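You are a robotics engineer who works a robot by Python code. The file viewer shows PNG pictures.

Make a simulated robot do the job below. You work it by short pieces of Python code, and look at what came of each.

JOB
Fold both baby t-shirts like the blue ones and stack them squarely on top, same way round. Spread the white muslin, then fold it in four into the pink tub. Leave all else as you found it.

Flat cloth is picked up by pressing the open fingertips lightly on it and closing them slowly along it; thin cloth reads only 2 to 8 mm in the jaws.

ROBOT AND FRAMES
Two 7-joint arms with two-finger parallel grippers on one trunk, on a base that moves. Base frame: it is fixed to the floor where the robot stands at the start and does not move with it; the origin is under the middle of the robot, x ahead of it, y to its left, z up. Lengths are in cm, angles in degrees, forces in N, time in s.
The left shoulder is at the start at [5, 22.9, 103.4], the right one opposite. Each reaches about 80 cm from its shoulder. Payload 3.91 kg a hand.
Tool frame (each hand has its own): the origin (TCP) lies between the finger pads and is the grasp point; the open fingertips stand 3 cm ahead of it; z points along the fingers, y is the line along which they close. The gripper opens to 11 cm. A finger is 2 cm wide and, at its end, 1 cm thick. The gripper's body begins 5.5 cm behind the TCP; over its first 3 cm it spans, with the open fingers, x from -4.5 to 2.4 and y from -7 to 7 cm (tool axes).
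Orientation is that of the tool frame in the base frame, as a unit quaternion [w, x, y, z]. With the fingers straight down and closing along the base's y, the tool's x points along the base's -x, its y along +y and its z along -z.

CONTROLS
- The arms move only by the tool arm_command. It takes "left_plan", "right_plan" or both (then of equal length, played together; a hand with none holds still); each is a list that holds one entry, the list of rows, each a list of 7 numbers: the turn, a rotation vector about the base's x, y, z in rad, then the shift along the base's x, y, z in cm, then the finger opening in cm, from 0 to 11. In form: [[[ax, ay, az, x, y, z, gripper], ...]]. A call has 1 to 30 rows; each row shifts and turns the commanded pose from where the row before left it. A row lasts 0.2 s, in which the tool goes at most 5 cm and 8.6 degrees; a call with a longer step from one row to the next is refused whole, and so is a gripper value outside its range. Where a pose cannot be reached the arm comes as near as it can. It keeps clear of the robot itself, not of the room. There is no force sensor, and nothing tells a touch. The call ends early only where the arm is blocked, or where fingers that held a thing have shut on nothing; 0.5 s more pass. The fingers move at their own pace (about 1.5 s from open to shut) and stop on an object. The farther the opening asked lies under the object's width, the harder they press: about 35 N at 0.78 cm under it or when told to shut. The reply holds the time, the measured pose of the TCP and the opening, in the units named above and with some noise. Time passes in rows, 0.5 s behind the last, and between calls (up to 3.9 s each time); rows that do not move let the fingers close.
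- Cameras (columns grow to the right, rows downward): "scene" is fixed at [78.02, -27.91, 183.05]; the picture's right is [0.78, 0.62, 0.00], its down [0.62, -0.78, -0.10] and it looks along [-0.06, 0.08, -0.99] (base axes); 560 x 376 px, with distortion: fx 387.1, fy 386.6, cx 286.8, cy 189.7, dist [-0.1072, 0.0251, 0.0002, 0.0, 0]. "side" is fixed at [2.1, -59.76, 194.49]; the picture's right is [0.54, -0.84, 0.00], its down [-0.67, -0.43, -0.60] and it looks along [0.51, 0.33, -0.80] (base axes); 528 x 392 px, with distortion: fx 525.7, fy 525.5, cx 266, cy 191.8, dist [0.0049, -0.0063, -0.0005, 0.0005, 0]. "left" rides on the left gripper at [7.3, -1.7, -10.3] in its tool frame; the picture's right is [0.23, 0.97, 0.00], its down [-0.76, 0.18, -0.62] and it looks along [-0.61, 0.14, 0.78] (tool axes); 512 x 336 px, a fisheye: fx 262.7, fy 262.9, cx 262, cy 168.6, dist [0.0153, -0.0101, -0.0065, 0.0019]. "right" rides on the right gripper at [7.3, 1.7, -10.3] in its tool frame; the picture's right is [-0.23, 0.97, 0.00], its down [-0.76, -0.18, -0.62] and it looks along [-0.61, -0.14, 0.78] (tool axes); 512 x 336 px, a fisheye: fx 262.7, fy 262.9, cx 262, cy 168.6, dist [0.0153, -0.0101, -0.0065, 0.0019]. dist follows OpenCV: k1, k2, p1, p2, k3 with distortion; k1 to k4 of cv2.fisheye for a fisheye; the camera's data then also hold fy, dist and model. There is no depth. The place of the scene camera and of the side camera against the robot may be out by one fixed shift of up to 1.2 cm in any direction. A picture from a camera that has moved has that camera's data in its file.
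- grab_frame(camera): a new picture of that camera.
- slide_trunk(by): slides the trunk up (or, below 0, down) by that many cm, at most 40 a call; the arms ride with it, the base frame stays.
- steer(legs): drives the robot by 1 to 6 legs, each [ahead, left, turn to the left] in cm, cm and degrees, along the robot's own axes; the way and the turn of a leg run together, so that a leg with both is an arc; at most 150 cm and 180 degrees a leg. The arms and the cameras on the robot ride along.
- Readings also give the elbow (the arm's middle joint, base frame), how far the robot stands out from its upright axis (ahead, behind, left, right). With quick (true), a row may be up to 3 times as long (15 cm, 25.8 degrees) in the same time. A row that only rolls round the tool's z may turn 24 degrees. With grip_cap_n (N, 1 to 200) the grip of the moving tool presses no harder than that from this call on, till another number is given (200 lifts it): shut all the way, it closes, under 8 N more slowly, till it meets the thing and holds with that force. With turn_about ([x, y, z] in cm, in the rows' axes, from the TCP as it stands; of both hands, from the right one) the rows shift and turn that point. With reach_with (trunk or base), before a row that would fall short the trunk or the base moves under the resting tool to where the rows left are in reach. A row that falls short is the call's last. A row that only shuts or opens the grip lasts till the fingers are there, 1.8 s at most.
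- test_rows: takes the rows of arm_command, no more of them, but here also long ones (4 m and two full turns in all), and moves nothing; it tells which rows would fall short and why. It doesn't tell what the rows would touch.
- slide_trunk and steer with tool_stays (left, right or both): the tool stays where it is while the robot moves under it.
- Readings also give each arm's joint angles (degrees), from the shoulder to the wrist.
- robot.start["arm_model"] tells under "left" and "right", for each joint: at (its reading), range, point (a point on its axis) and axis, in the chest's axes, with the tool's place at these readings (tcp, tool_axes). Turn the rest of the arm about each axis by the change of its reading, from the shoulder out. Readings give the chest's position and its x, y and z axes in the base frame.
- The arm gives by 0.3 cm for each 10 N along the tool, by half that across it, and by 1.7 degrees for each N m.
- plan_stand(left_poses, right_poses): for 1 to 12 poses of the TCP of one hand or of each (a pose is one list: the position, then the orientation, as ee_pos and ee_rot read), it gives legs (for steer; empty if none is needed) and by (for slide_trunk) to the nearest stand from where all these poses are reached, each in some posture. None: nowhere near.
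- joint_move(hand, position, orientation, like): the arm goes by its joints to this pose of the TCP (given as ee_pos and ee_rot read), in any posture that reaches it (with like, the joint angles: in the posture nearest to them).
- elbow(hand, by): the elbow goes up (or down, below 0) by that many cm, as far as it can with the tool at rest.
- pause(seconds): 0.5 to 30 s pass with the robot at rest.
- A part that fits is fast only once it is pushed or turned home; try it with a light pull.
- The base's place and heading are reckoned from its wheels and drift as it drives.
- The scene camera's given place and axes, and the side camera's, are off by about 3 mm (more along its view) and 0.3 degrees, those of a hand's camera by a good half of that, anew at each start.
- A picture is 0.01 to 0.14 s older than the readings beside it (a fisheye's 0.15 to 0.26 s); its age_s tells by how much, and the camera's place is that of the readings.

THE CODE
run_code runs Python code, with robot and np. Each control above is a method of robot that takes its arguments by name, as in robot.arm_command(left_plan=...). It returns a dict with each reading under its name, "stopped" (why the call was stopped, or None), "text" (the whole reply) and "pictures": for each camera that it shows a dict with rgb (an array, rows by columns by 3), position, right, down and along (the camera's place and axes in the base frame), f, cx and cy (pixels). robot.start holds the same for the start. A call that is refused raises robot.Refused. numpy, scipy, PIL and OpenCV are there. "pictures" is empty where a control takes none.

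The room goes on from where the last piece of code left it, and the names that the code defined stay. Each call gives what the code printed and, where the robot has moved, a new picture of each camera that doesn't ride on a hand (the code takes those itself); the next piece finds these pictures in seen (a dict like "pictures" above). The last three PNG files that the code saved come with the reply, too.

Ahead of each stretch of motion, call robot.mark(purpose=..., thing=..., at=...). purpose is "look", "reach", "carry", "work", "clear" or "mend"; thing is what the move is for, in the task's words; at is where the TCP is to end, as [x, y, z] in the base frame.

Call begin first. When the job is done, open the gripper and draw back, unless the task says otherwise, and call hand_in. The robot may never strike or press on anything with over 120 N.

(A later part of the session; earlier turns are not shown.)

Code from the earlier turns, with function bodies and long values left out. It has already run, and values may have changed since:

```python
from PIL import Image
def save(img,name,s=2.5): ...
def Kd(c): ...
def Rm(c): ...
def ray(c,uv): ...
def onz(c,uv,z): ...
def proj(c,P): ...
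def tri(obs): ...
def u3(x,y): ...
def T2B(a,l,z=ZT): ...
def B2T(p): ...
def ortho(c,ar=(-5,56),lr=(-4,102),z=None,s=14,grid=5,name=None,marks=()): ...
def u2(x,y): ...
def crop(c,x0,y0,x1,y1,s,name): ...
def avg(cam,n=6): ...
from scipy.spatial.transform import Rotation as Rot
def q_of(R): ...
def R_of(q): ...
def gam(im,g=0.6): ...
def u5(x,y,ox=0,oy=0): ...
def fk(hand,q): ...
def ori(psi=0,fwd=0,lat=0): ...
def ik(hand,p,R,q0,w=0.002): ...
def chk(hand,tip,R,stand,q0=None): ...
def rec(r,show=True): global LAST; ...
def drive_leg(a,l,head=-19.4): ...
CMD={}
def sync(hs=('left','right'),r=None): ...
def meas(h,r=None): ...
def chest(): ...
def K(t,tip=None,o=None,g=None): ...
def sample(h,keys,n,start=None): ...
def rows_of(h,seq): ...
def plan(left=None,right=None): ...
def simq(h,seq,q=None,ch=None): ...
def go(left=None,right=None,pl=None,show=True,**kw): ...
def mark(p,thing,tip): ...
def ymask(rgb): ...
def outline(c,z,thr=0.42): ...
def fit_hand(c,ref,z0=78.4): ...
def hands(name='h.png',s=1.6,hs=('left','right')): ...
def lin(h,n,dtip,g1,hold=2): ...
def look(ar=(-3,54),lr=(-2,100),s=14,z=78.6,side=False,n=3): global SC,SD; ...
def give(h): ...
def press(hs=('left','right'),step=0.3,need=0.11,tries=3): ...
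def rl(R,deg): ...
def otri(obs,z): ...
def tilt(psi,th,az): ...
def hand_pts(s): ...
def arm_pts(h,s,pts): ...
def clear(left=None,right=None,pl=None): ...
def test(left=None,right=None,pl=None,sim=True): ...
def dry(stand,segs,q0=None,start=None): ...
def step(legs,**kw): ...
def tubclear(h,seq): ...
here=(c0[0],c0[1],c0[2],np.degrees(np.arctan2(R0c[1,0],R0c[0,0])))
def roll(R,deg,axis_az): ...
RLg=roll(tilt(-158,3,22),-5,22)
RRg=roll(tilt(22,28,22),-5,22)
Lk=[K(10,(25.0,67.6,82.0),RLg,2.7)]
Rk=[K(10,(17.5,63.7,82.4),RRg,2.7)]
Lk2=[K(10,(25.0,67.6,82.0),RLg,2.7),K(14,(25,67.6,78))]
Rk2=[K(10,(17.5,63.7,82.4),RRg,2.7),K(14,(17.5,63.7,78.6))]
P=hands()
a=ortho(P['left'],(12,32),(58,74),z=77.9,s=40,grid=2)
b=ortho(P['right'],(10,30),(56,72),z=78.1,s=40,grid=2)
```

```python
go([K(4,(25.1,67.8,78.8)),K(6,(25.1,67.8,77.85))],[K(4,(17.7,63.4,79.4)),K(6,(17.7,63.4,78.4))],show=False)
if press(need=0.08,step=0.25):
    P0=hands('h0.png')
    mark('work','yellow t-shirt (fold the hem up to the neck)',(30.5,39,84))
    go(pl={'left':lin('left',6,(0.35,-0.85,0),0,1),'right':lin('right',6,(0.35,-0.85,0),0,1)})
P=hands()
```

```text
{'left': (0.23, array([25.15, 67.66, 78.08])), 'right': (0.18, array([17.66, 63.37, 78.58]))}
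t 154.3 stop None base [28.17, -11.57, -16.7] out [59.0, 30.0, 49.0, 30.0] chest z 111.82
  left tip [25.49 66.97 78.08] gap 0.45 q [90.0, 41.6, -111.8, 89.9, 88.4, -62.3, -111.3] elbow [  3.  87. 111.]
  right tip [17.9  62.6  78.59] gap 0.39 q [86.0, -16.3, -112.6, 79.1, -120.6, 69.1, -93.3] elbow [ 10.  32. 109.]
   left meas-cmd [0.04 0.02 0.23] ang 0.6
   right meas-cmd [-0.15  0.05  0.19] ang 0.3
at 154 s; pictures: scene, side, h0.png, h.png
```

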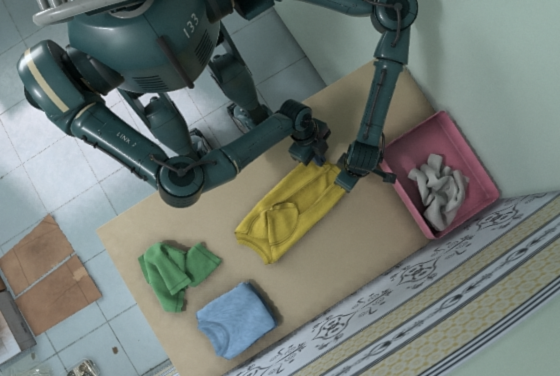

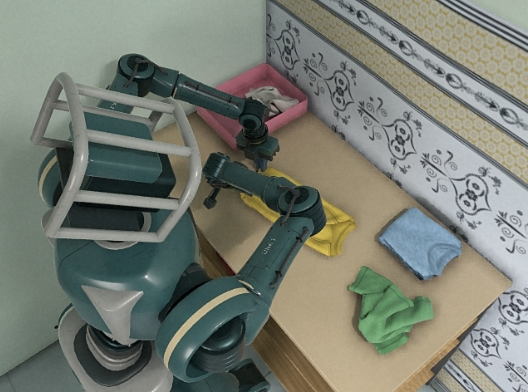

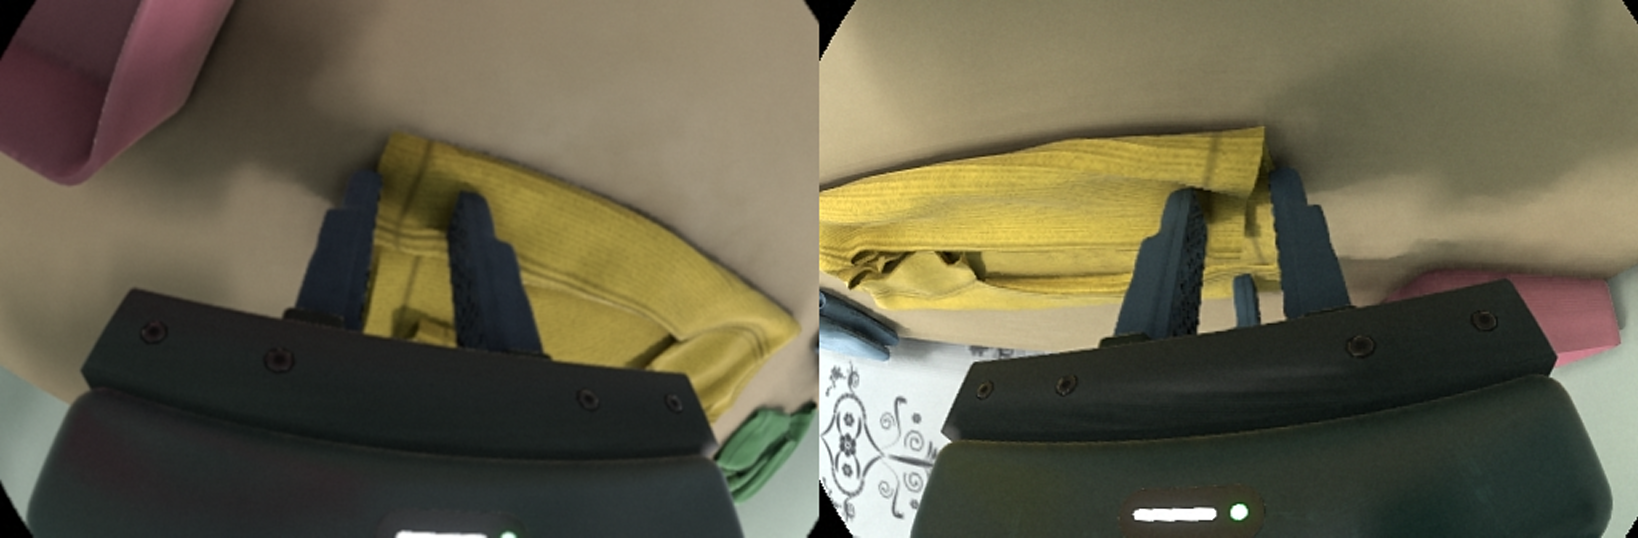

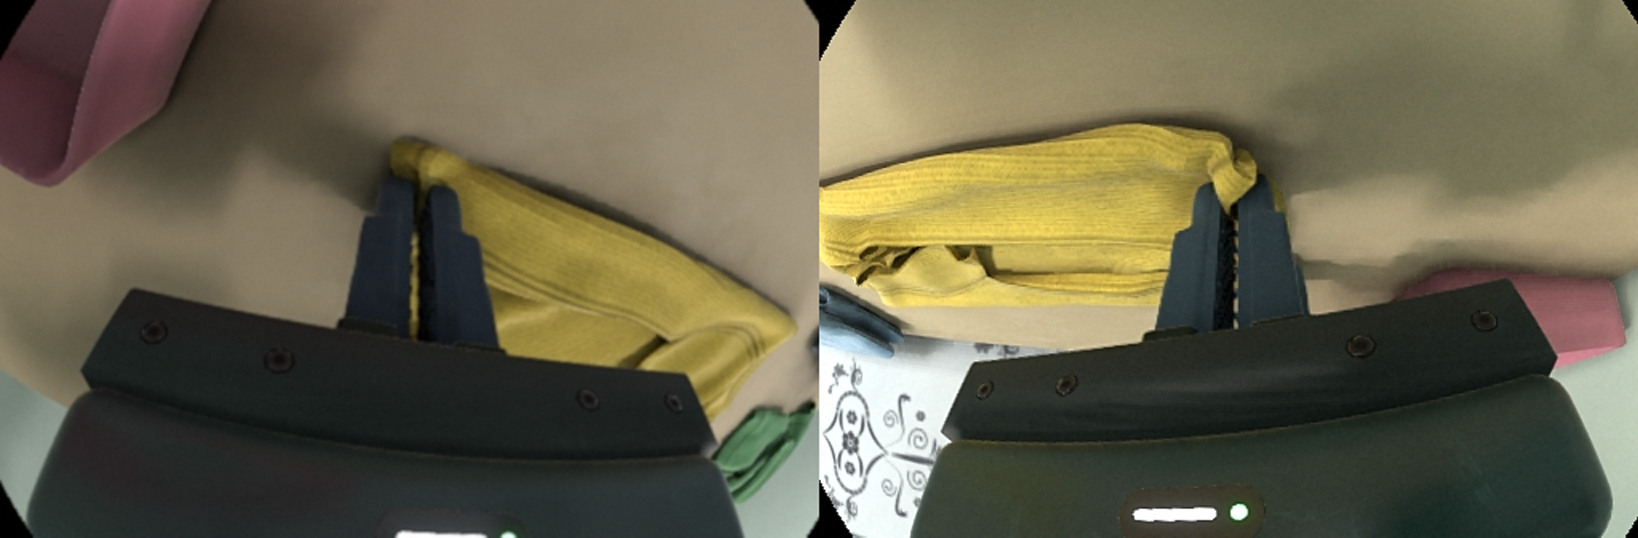

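```python
def OL(az,rl_,th=4): return roll(tilt(az-180,th,az),rl_,az)
def OR(az,rl_,th=28): return roll(tilt(az,th,az),rl_,az)
A1=([K(4,(26.3,63.2,84.0),OL(21,0)),K(10,(28.4,52.6,89.6),OL(18,12,7))],[K(4,(18.6,59.0,84.5),OR(21,0,29)),K(10,(20.5,49.2,90.1),OR(18,14,31))])
A2=([K(4,(29.9,46.3,87.6),OL(16,27,10)),K(9,(31.3,41.1,83.2),OL(14,42,12))],[K(4,(21.9,43.4,88.1),OR(16,29,34)),K(9,(23.1,38.6,83.7),OR(14,45,36))])
cur,q=dry(here,[A1])
for bl in (31,28):
    print(bl); st2=(here[0],bl,here[2],here[3]); dry(st2,[([K(3)],[K(3)]),A2],q0=q,start=cur)
```

```text
seg: arms 3.6(row 9) lwall 5.8 bwall 14.8 | left err 0.00 q [101, 9, -109, 72, 96, -88, -105] | right err 0.00 q [96, 23, -102, 114, -119, 61, -90]
31
seg: arms 3.6(row 0) lwall 24.0 bwall 14.8 | left err 0.00 q [104, 28, -112, 82, 93, -85, -113] | right err 0.00 q [94, 0, -99, 94, -117, 63, -89]
seg: arms 1.3(row 8) lwall 26.7 bwall 11.3 | left err 0.00 q [87, -17, -124, 33, 85, -100, -124] | right err 0.00 q [71, 33, -96, 109, -148, 33, -74]
28
seg: arms 3.6(row 0) lwall 25.1 bwall 14.8 | left err 0.00 q [104, 32, -112, 83, 92, -85, -116] | right err 0.00 q [94, -6, -99, 87, -116, 63, -90]
seg: arms 1.9(row 8) lwall 27.6 bwall 11.3 | left err 0.00 q [89, -11, -124, 43, 85, -99, -121] | right err 0.00 q [71, 27, -96, 106, -149, 35, -72]
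at 154 s; pictures: none, as the robot has not moved
```

```python
test(*A1); go(*A1)
keep={h:dict(CMD[h]) for h in CMD}
r=rec(robot.steer(legs=[[-0.8,-15.5,0]],tool_stays='both')); print('stand',B2T(list(r['robot x, y, heading'][:2])+[0]).round(1)[:2])
for h in CMD: print(h,(meas(h)[0]-keep[h]['tip']).round(2))
sync()
P=hands(); crop(avg('side',4),235,140,395,300,6,'c3.png');
```

```text
left rows 10 max step 2.41 max turn 2.1
  ik err 0.0 end q [ 101.    9. -109.   72.   96.  -87. -105.] elbow l range 71 86 end elbow [  9.  71. 117.]
right rows 10 max step 2.23 max turn 2.4
  ik err 0.0 end q [  96.   23. -102.  114. -120.   61.  -90.] elbow l range 12 31 end elbow [ 11.  12. 114.]
every row is in reach
clear: arms 3.6 (row 9), left wall 5.9, back wall 14.8, lowest body z 86.2
t 156.8 stop None base [28.17, -11.58, -16.7] out [62.0, 30.0, 33.0, 39.0] chest z 111.52
  left tip [28.42 52.56 89.59] gap 0.42 q [101.3, 9.2, -109.1, 72.2, 96.1, -87.1, -104.2] elbow [  9.  71. 117.]
  right tip [20.4  49.17 90.17] gap 0.36 q [96.4, 22.8, -102.3, 114.4, -119.2, 60.8, -90.1] elbow [ 11.  12. 114.]
   left meas-cmd [ 0.02 -0.04 -0.01] ang 0.5
   right meas-cmd [-0.1  -0.03  0.07] ang 0.3
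t 160.8 stop None base [22.76, -25.76, -16.9] out [63.0, 30.0, 45.0, 30.0] chest z 111.5
  left tip [28.2  52.85 89.57] gap 0.41 q [104.5, 31.3, -113.4, 83.3, 92.5, -83.9, -115.4] elbow [  5.  67. 118.]
  right tip [20.21 49.49 90.09] gap 0.36 q [93.6, -5.7, -99.2, 87.1, -116.6, 63.1, -89.8] elbow [ 11.  12. 113.]
stand [-25.1  28.3]
left [-0.2   0.25 -0.03]
right [-0.29  0.29 -0.01]
at 161 s; pictures: scene, side, h.png, c3.png
```

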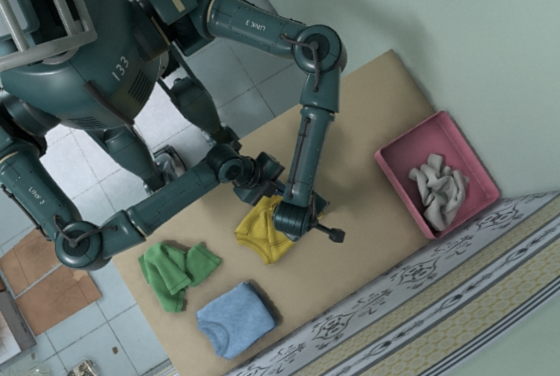

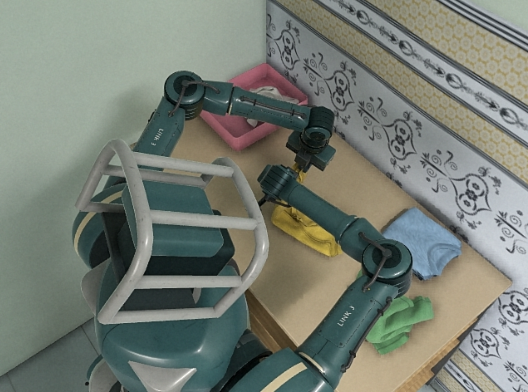

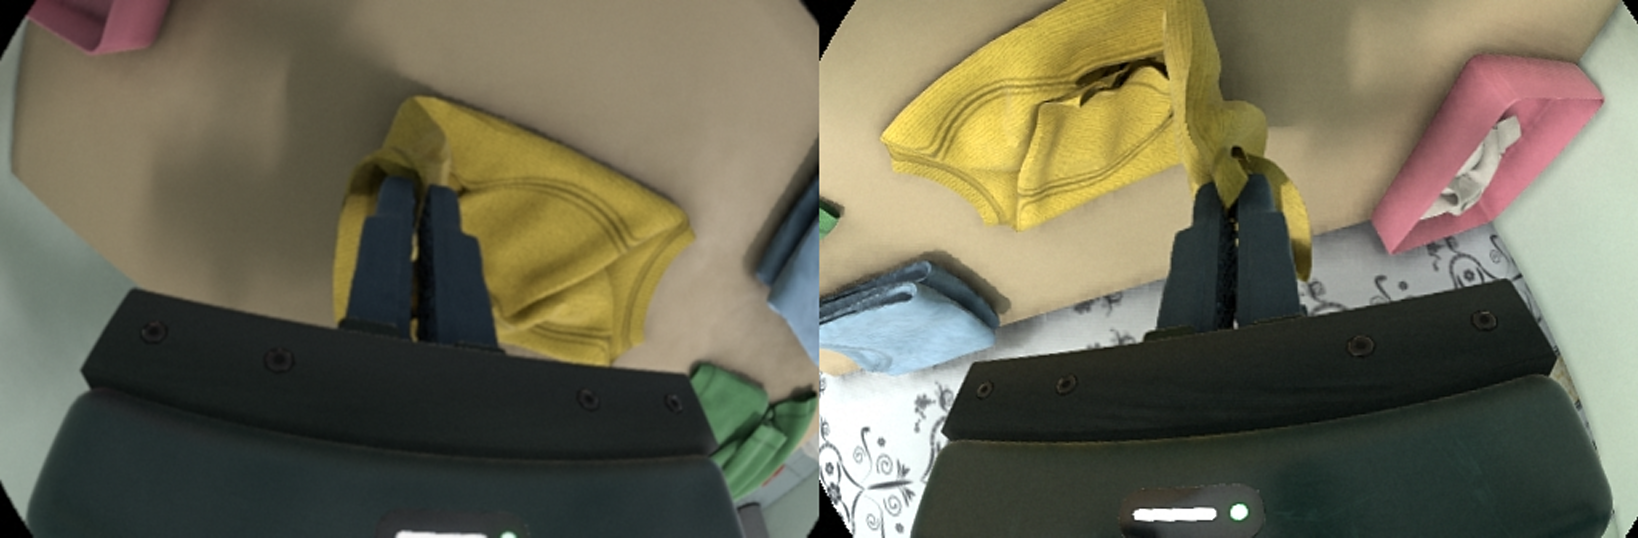

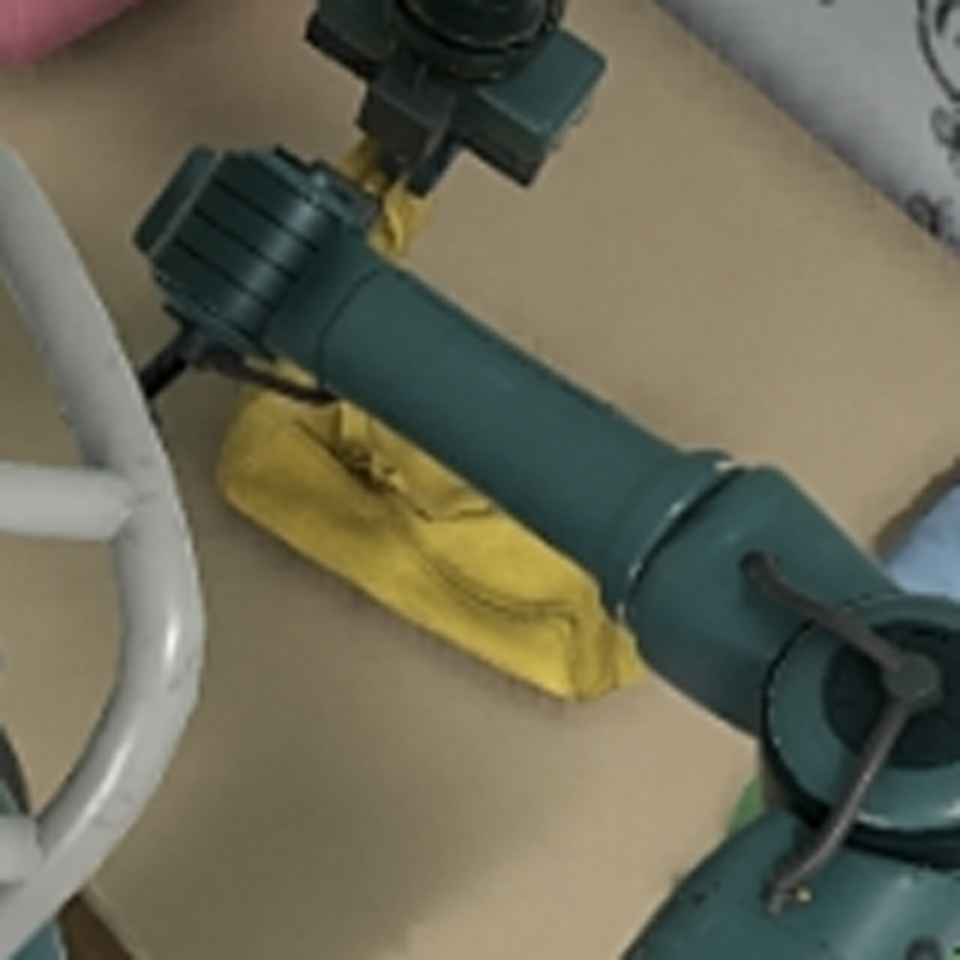

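```python
SC=avg('scene',4)
ims=[ortho(c,(16,38),(26,44),z=z,s=30,grid=2) for c,z in ((SC,78.7),(P['left'],78.05),(P['right'],78.2))]; Image.fromarray(np.hstack(ims)).save('o1.png')
test(*A2)
```

```text
left rows 9 max step 2.14 max turn 3.8
  ik err 0.0 end q [  89.  -12. -125.   40.   85.  -98. -122.] elbow l range 45 64 end elbow [  9.  45. 110.]
right rows 9 max step 1.98 max turn 3.9
  ik err 0.0 end q [  71.   27.  -96.  105. -149.   34.  -73.] elbow l range -6 9 end elbow [  8.  -6. 102.]
every row is in reach
clear: arms 1.7 (row 8), left wall 27.7, back wall 11.3, lowest body z 83.6
at 161 s; pictures: scene, side, o1.png
```

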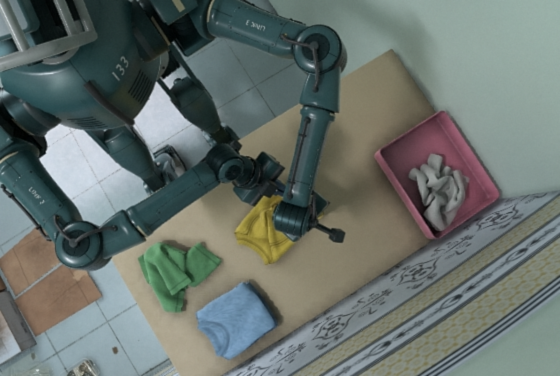

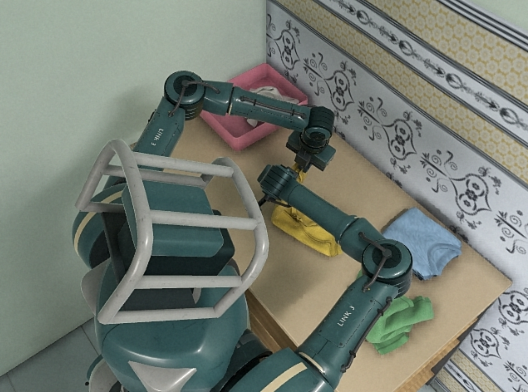

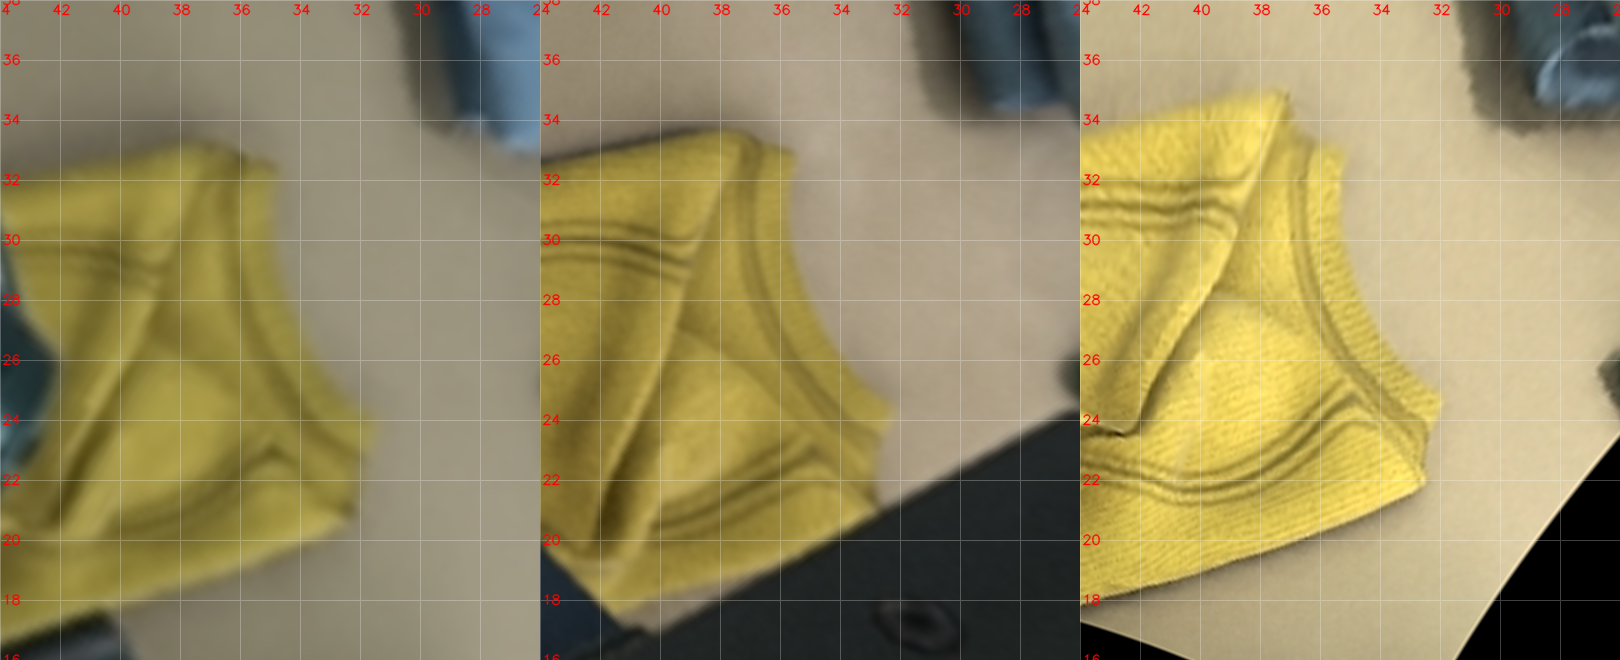

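```python
go(*A2); P=hands(); look((5,45),(22,62),s=20,z=79.3); crop(avg('side',4),255,160,395,300,6,'c3.png');
```

```text
t 163.7 stop None base [22.75, -25.77, -16.9] out [66.0, 30.0, 30.0, 41.0] chest z 111.5
  left tip [31.32 41.09 83.23] gap 0.39 q [88.2, -11.6, -122.6, 40.3, 83.4, -98.8, -122.0] elbow [  9.  45. 110.]
  right tip [23.17 38.67 83.79] gap 0.34 q [71.5, 27.2, -96.7, 105.2, -148.6, 33.9, -71.9] elbow [  8.  -6. 102.]
   left meas-cmd [ 0.02 -0.01  0.03] ang 0.2
   right meas-cmd [0.07 0.07 0.09] ang 0.1
at 164 s; pictures: scene, side, h.png, o1.png, c3.png
```

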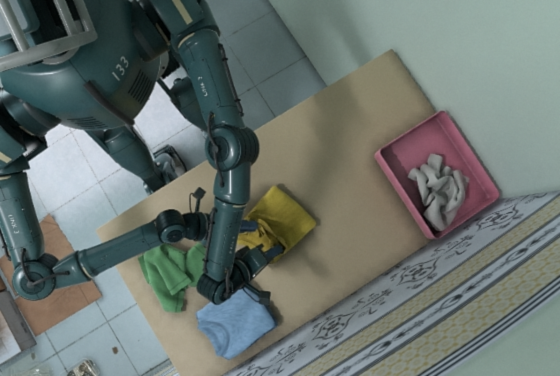

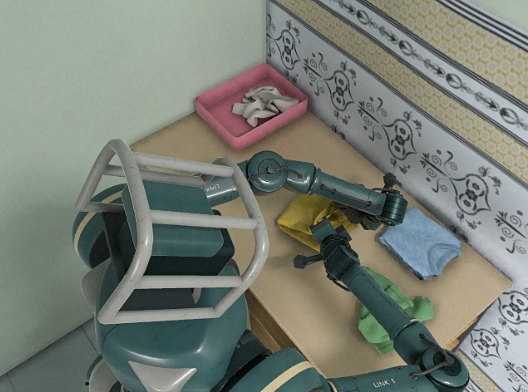

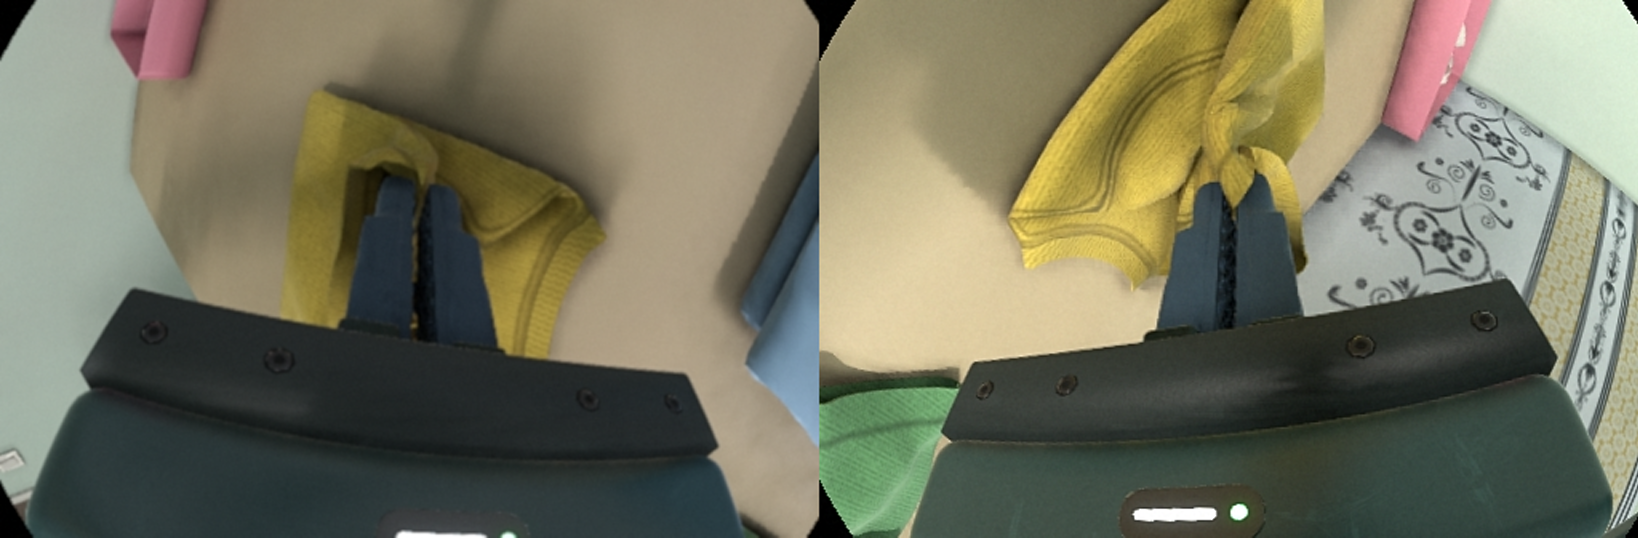

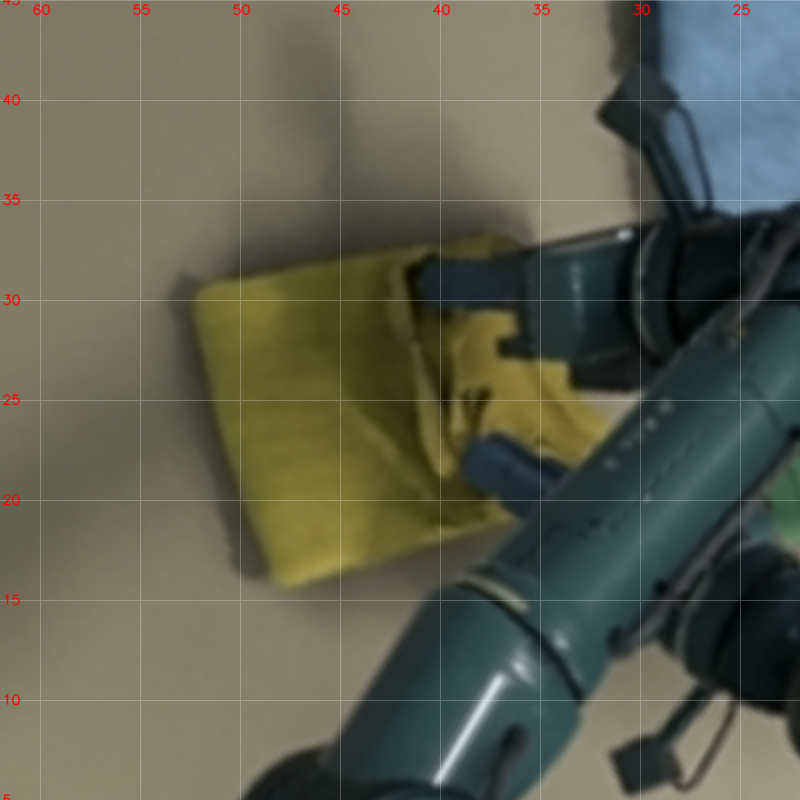

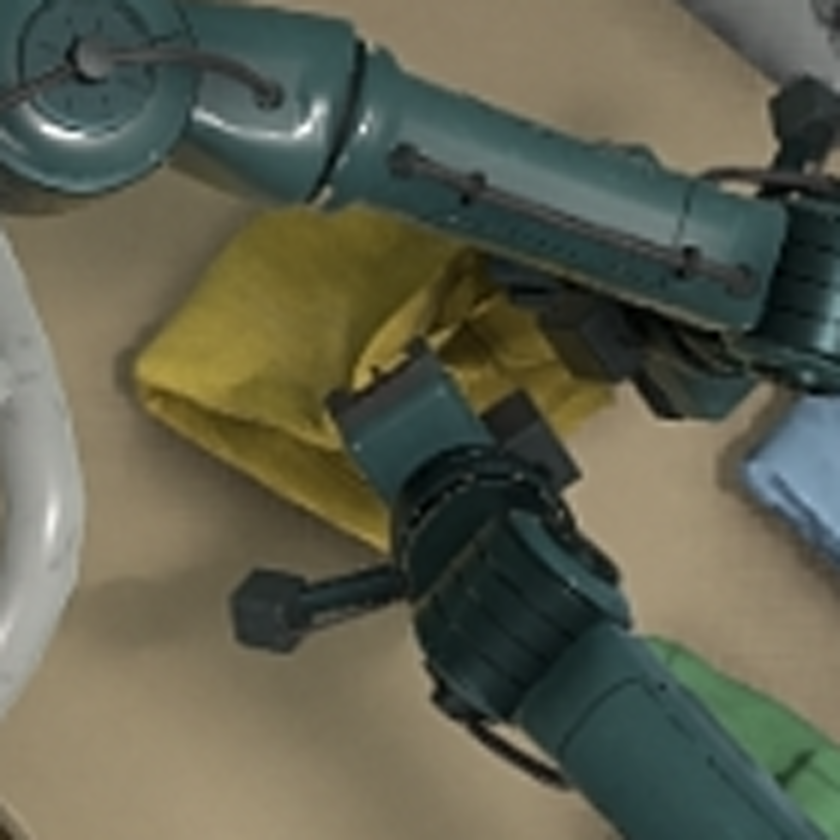

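```python
mark('clear','yellow t-shirt',(31,40,90))
Lk=[K(2,(31.4,40.4,82.2)),K(5,(31.5,40.0,82.0),None,2.6),K(9,(32.0,37.6,83.6)),K(16,(31,48,91),(-140,8,0),3)]
Rk=[K(2,(23.3,37.9,82.7)),K(5,(23.4,37.5,82.5),None,2.6),K(9,(22.5,34.6,84.3)),K(16,(17,30,91),(-20,22,20),3)]
test(Lk,Rk); go(Lk,Rk); P=hands(); look((5,52),(5,62),s=18,z=79.5)
```

```text
left rows 16 max step 3.3 max turn 7.8
  ik err 0.01 end q [ 93.  33. -93.  80.  87. -84. -95.] elbow l range 39 68 end elbow [  5.  68. 113.]
right rows 16 max step 1.75 max turn 4.6
  ik err 0.0 end q [  91.   30.  -94.  122. -114.   70.  -61.] elbow l range -9 -6 end elbow [  9.  -7. 112.]
every row is in reach
clear: arms 0.8 (row 8), left wall 24.4, back wall 10.6, lowest body z 82.4
t 168.3 stop None base [22.75, -25.78, -16.9] out [62.0, 30.0, 45.0, 42.0] chest z 111.51
  left tip [30.97 47.97 91.05] gap 2.87 q [96.4, 33.0, -97.7, 80.7, 90.2, -80.9, -94.7] elbow [  5.  68. 114.]
  right tip [16.97 30.02 91.03] gap 2.92 q [91.6, 30.2, -94.0, 121.6, -114.0, 69.5, -61.2] elbow [  9.  -7. 112.]
   left meas-cmd [-0.03 -0.03  0.05] ang 0.2
   right meas-cmd [-0.03  0.02  0.03] ang 0.2
at 168 s; pictures: scene, side, h.png, o1.png
```

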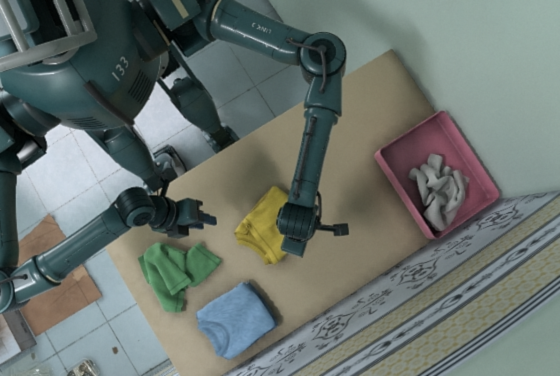

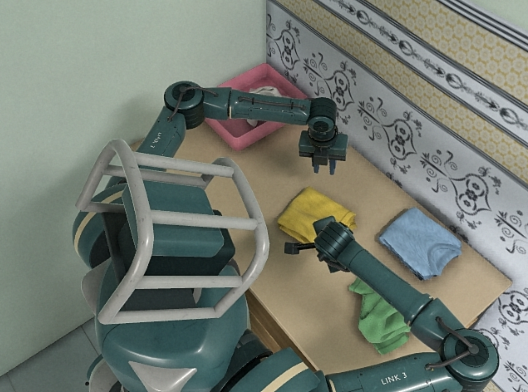

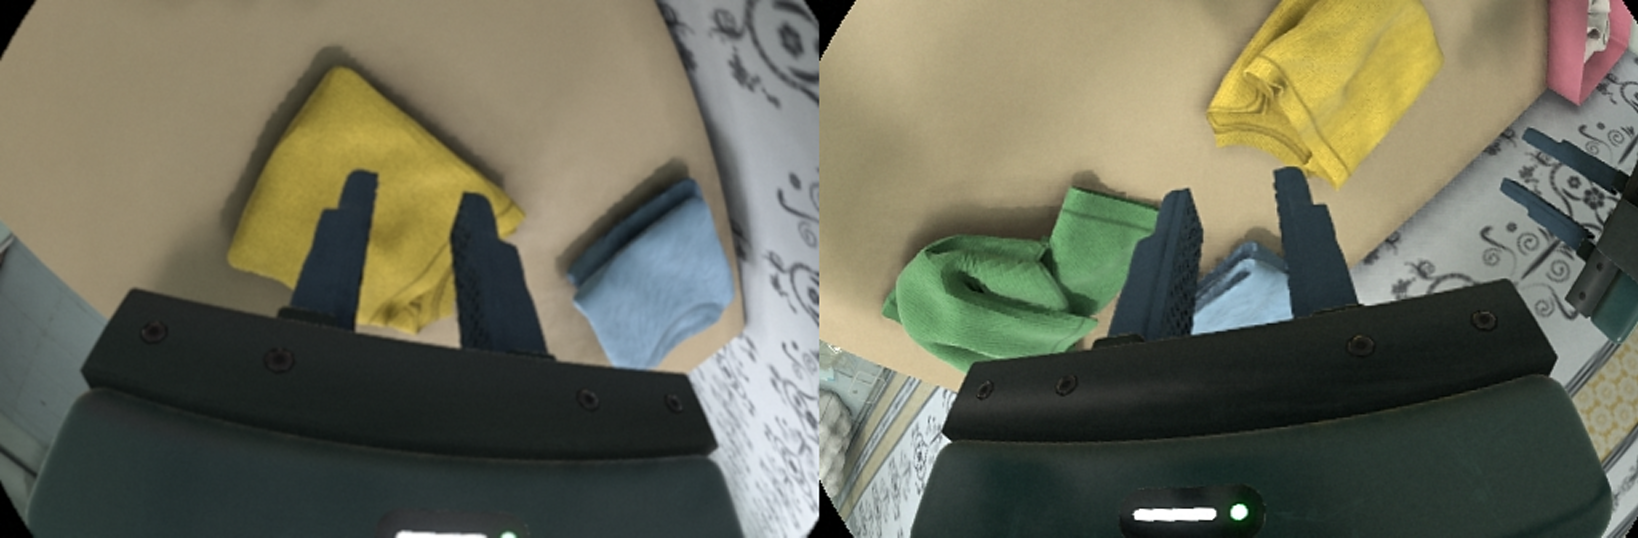

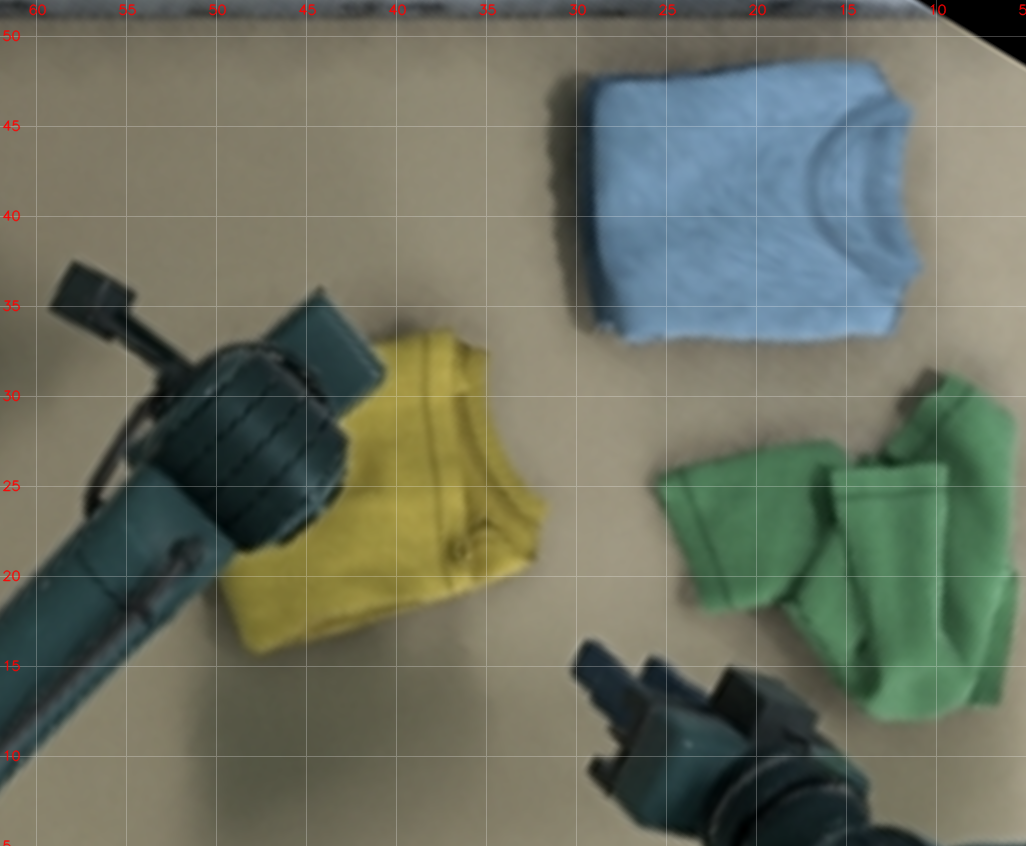

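```python
mark('work','yellow t-shirt (slide it nearer)',(17.2,44.5,78.8))
Lk=[K(5,(26.2,43.8,84),(-105,0,0),0.0),K(9,(26.2,43.8,78.9))]
test(Lk); go(Lk,show=False); press(('left',),step=0.3,need=0.08)
z=CMD['left']['tip'][2]
Lk=[K(8,(17.2,44.5,z),(-112,0,0)),K(12,(19,47,86),(-95,-5,-5),2)]
test(Lk); go(Lk); P=hands(); look((2,40),(22,62),s=20,z=79.5)
```

```text
left rows 9 max step 2.38 max turn 7.2
  ik err 0.0 end q [  85.   28. -102.   81.   88.  -75.  -54.] elbow l range 65 67 end elbow [  7.  65. 109.]
every row is in reach
clear: arms 8.4 (row 5), left wall 24.8, back wall 17.2, lowest body z 87.3
{'left': (0.17, array([26.16, 43.81, 78.47]))}
left rows 12 max step 2.92 max turn 4.6
  ik err 0.0 end q [ 92.  43. -99. 100.  97. -81. -42.] elbow l range 66 72 end elbow [  2.  72. 112.]
every row is in reach
clear: arms 5.5 (row 5), left wall 20.2, back wall 20.5, lowest body z 86.7
t 174.4 stop None base [22.75, -25.77, -16.9] out [52.0, 30.0, 49.0, 42.0] chest z 111.34
  left tip [18.95 47.07 86.06] gap 2.05 q [92.9, 42.9, -99.9, 100.2, 97.7, -80.7, -41.6] elbow [  2.  72. 112.]
  right tip [17.   30.04 91.1 ] gap 2.92 q [91.9, 30.2, -93.8, 121.6, -113.7, 69.6, -61.3] elbow [  9.  -7. 112.]
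   left meas-cmd [-0.05  0.07  0.06] ang 0.1
at 174 s; pictures: scene, side, h.png, o1.png
```

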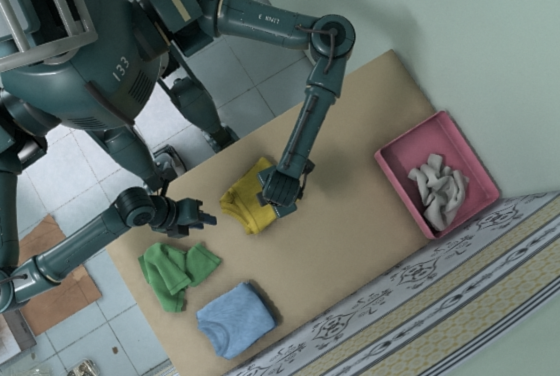

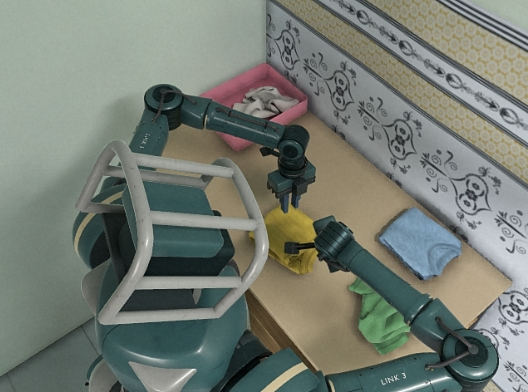

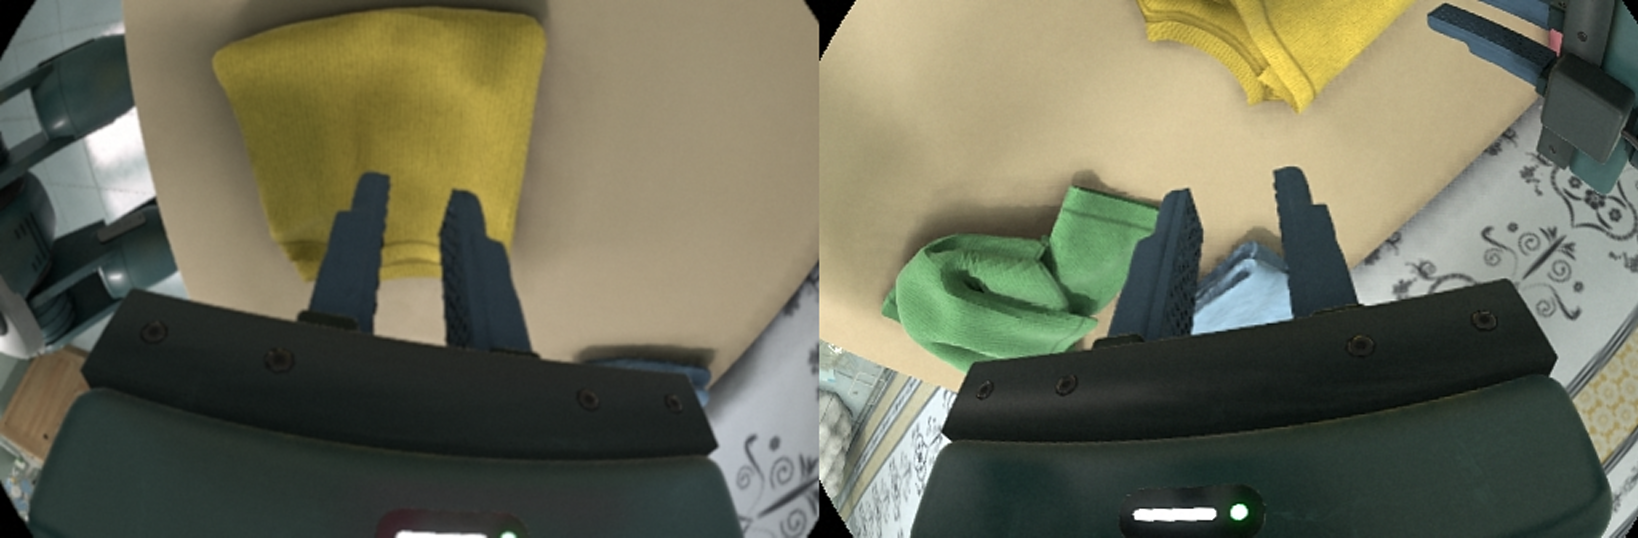

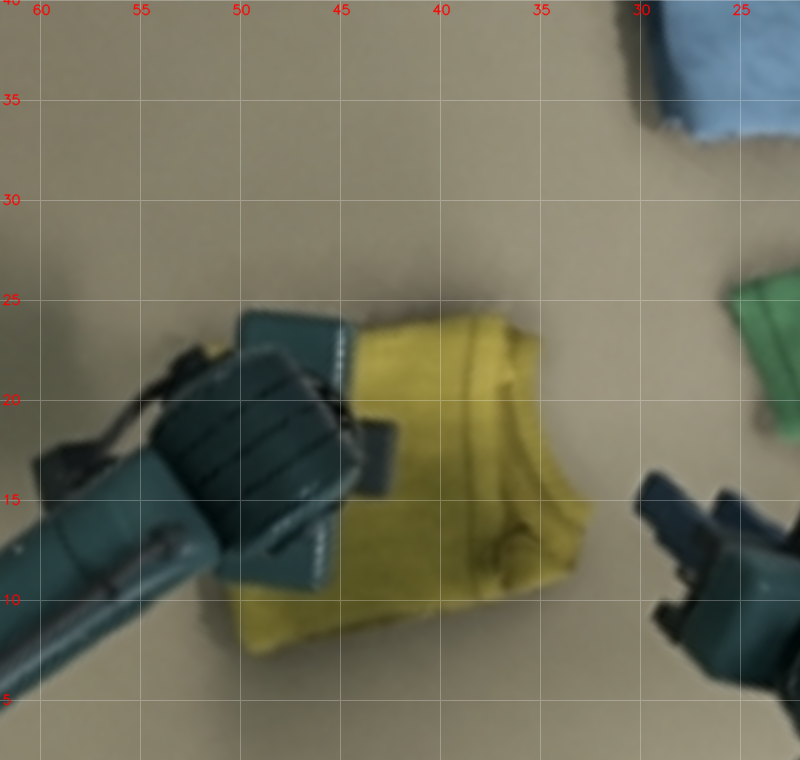

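```python
def OE(az,fw,lean):
    "closing along azimuth az; fw: fingers point along +az; lean: fingers point to +l"
    return Rot.from_euler('z',az,degrees=True).as_matrix()@Rot.from_euler('y',-fw,degrees=True).as_matrix()@Rot.from_euler('x',lean,degrees=True).as_matrix()@ori(-90)
mark('reach','yellow t-shirt (far edge of the packet)',(22.2,50.5,78.3))
Lk=[K(11,(22.2,50.5,83.0),OE(6,-12,-8),3.6)]; Rk=[K(11,(23.5,39.5,83.2),OE(6,-12,15),3.6)]
test(Lk,Rk); go(Lk,Rk); P=hands()
a=ortho(P['left'],(14,30),(42,58),z=78.6,s=40,grid=2); b=ortho(P['right'],(14,30),(31,47),z=78.6,s=40,grid=2); Image.fromarray(np.hstack([a,b])).save('o1.png'); print(B2T(P['left']['position']),B2T(P['right']['position']))
```

```text
left rows 11 max step 0.67 max turn 1.3
  ik err 0.0 end q [  88.   41. -100.   84.  104.  -82.  -46.] elbow l range 71 72 end elbow [  3.  71. 110.]
right rows 11 max step 1.67 max turn 7.0
  ik err 0.0 end q [ 80.  -2. -86.  54. -82.  83. -38.] elbow l range -6 10 end elbow [ 11.  10. 106.]
every row is in reach
clear: arms 2.3 (row 9), left wall 20.2, back wall 17.5, lowest body z 89.1
t 177.1 stop None base [22.75, -25.77, -16.9] out [59.0, 30.0, 49.0, 30.0] chest z 111.14
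  left tip [22.18 50.5  83.03] gap 3.6 q [89.3, 41.4, -101.4, 83.8, 105.3, -81.0, -46.1] elbow [  3.  71. 111.]
  right tip [23.46 39.6  83.26] gap 3.51 q [79.8, -1.9, -86.1, 54.0, -81.9, 82.8, -37.6] elbow [ 11.  10. 106.]
   left meas-cmd [-0.02  0.    0.03] ang 0.3
   right meas-cmd [-0.04  0.1   0.06] ang 0.2
[22.01270787 59.51062084 95.31      ] [28.08164091 43.5715038  97.25      ]
at 177 s; pictures: scene, side, h.png, o1.png
```

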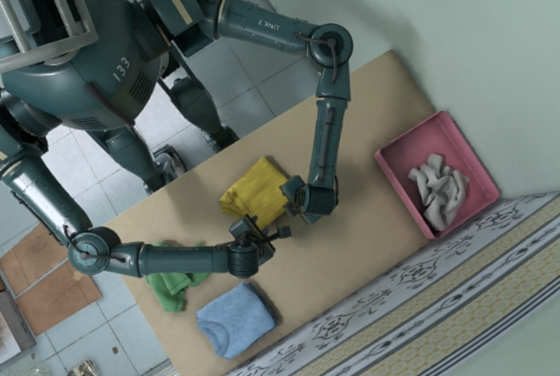

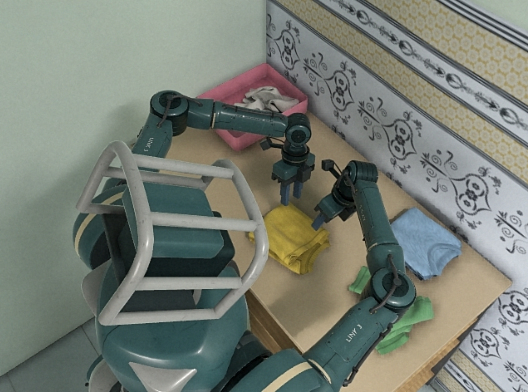

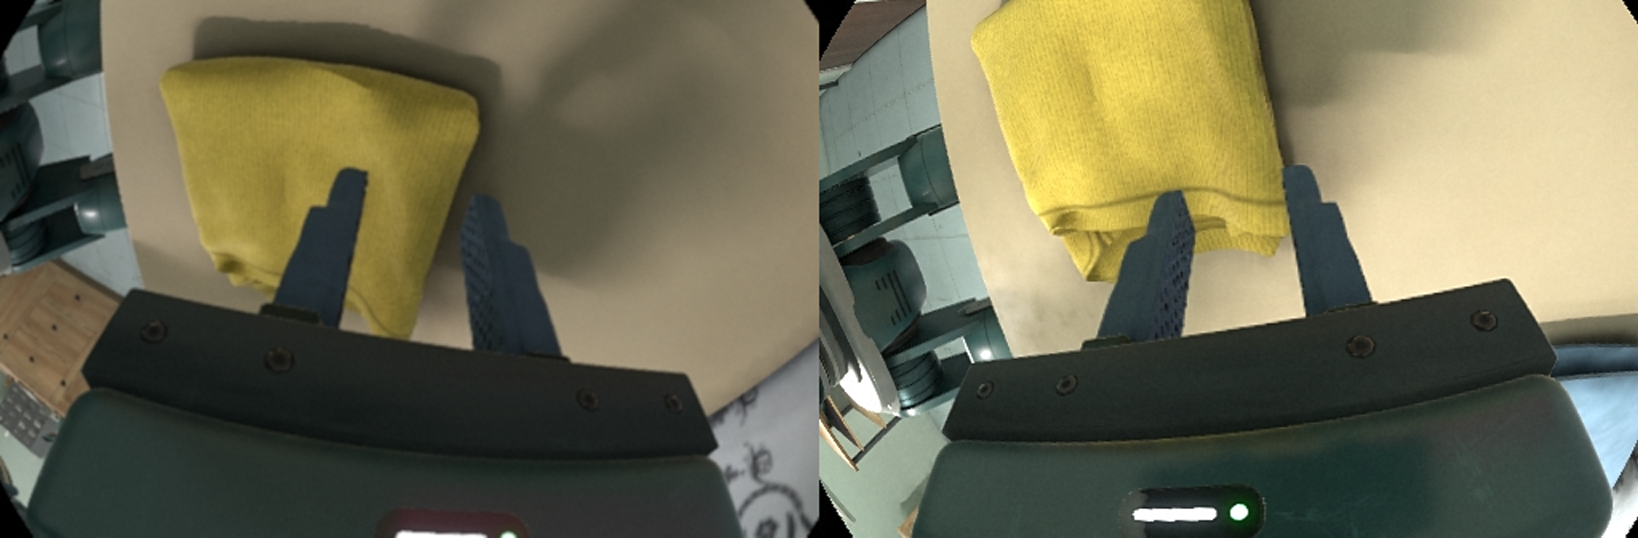

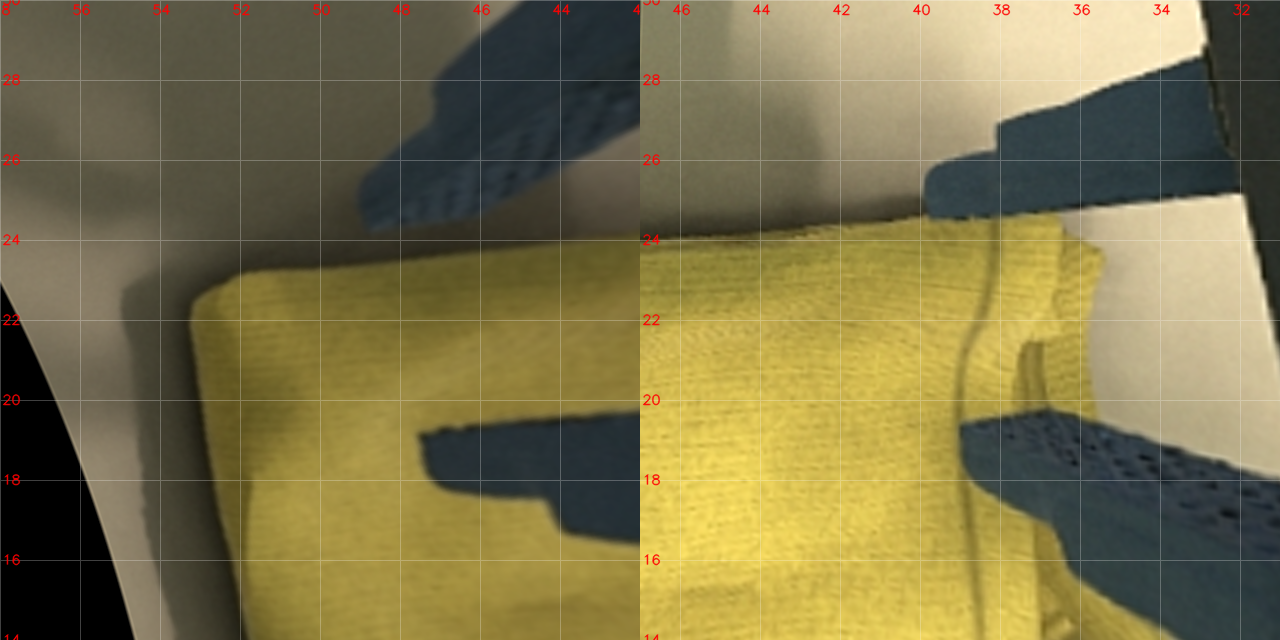

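```python
go([K(4,(21.9,50.4,79.2)),K(6,(21.9,50.4,78.2))],[K(4,(23.4,39.6,79.4)),K(6,(23.4,39.6,78.45))],show=False)
if press(need=0.08,step=0.25):
    P0=hands('h0.png')
    mark('carry','yellow t-shirt (turn it over onto the blue ones)',(35,27,84))
    go(pl={'left':lin('left',7,(-0.5,-0.05,0),0,1),'right':lin('right',7,(-0.5,-0.05,0),0,1)})
    dl=np.array([-1.2,-0.1,4.5])
    go([K(5,CMD['left']['tip']+dl,OE(6,-5,-8))],[K(5,CMD['right']['tip']+dl,OE(6,-5,15))])
P=hands(); crop(avg('side',4),225,160,365,300,6,'c3.png');
```

```text
{'left': (0.1, array([21.89, 50.41, 78.3 ])), 'right': (0.09, array([23.43, 39.65, 78.54]))}
t 191.9 stop None base [22.75, -25.77, -16.9] out [59.0, 30.0, 48.0, 30.0] chest z 111.14
  left tip [21.44 50.28 78.4 ] gap 0.69 q [84.1, 40.8, -102.0, 83.2, 102.1, -76.5, -46.4] elbow [  3.  71. 108.]
  right tip [22.92 39.63 78.64] gap 0.76 q [75.5, -2.6, -88.3, 52.3, -84.0, 78.9, -39.4] elbow [ 11.  10. 104.]
   left meas-cmd [ 0.04 -0.07  0.2 ] ang 0.2
   right meas-cmd [0.02 0.08 0.19] ang 0.1
t 193.4 stop None base [22.75, -25.77, -16.9] out [54.0, 30.0, 51.0, 30.0] chest z 111.53
  left tip [20.18 50.27 82.73] gap 0.65 q [88.9, 47.3, -101.3, 97.0, 96.7, -74.7, -38.5] elbow [  0.  74. 111.]
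  right tip [21.69 39.41 82.96] gap 0.72 q [79.7, 3.9, -88.7, 69.8, -88.2, 76.0, -28.5] elbow [ 11.   7. 106.]
   left meas-cmd [-0.02  0.02  0.03] ang 0.2
   right meas-cmd [-0.01 -0.04  0.01] ang 0.2
at 193 s; pictures: scene, side, h0.png, h.png, c3.png
```

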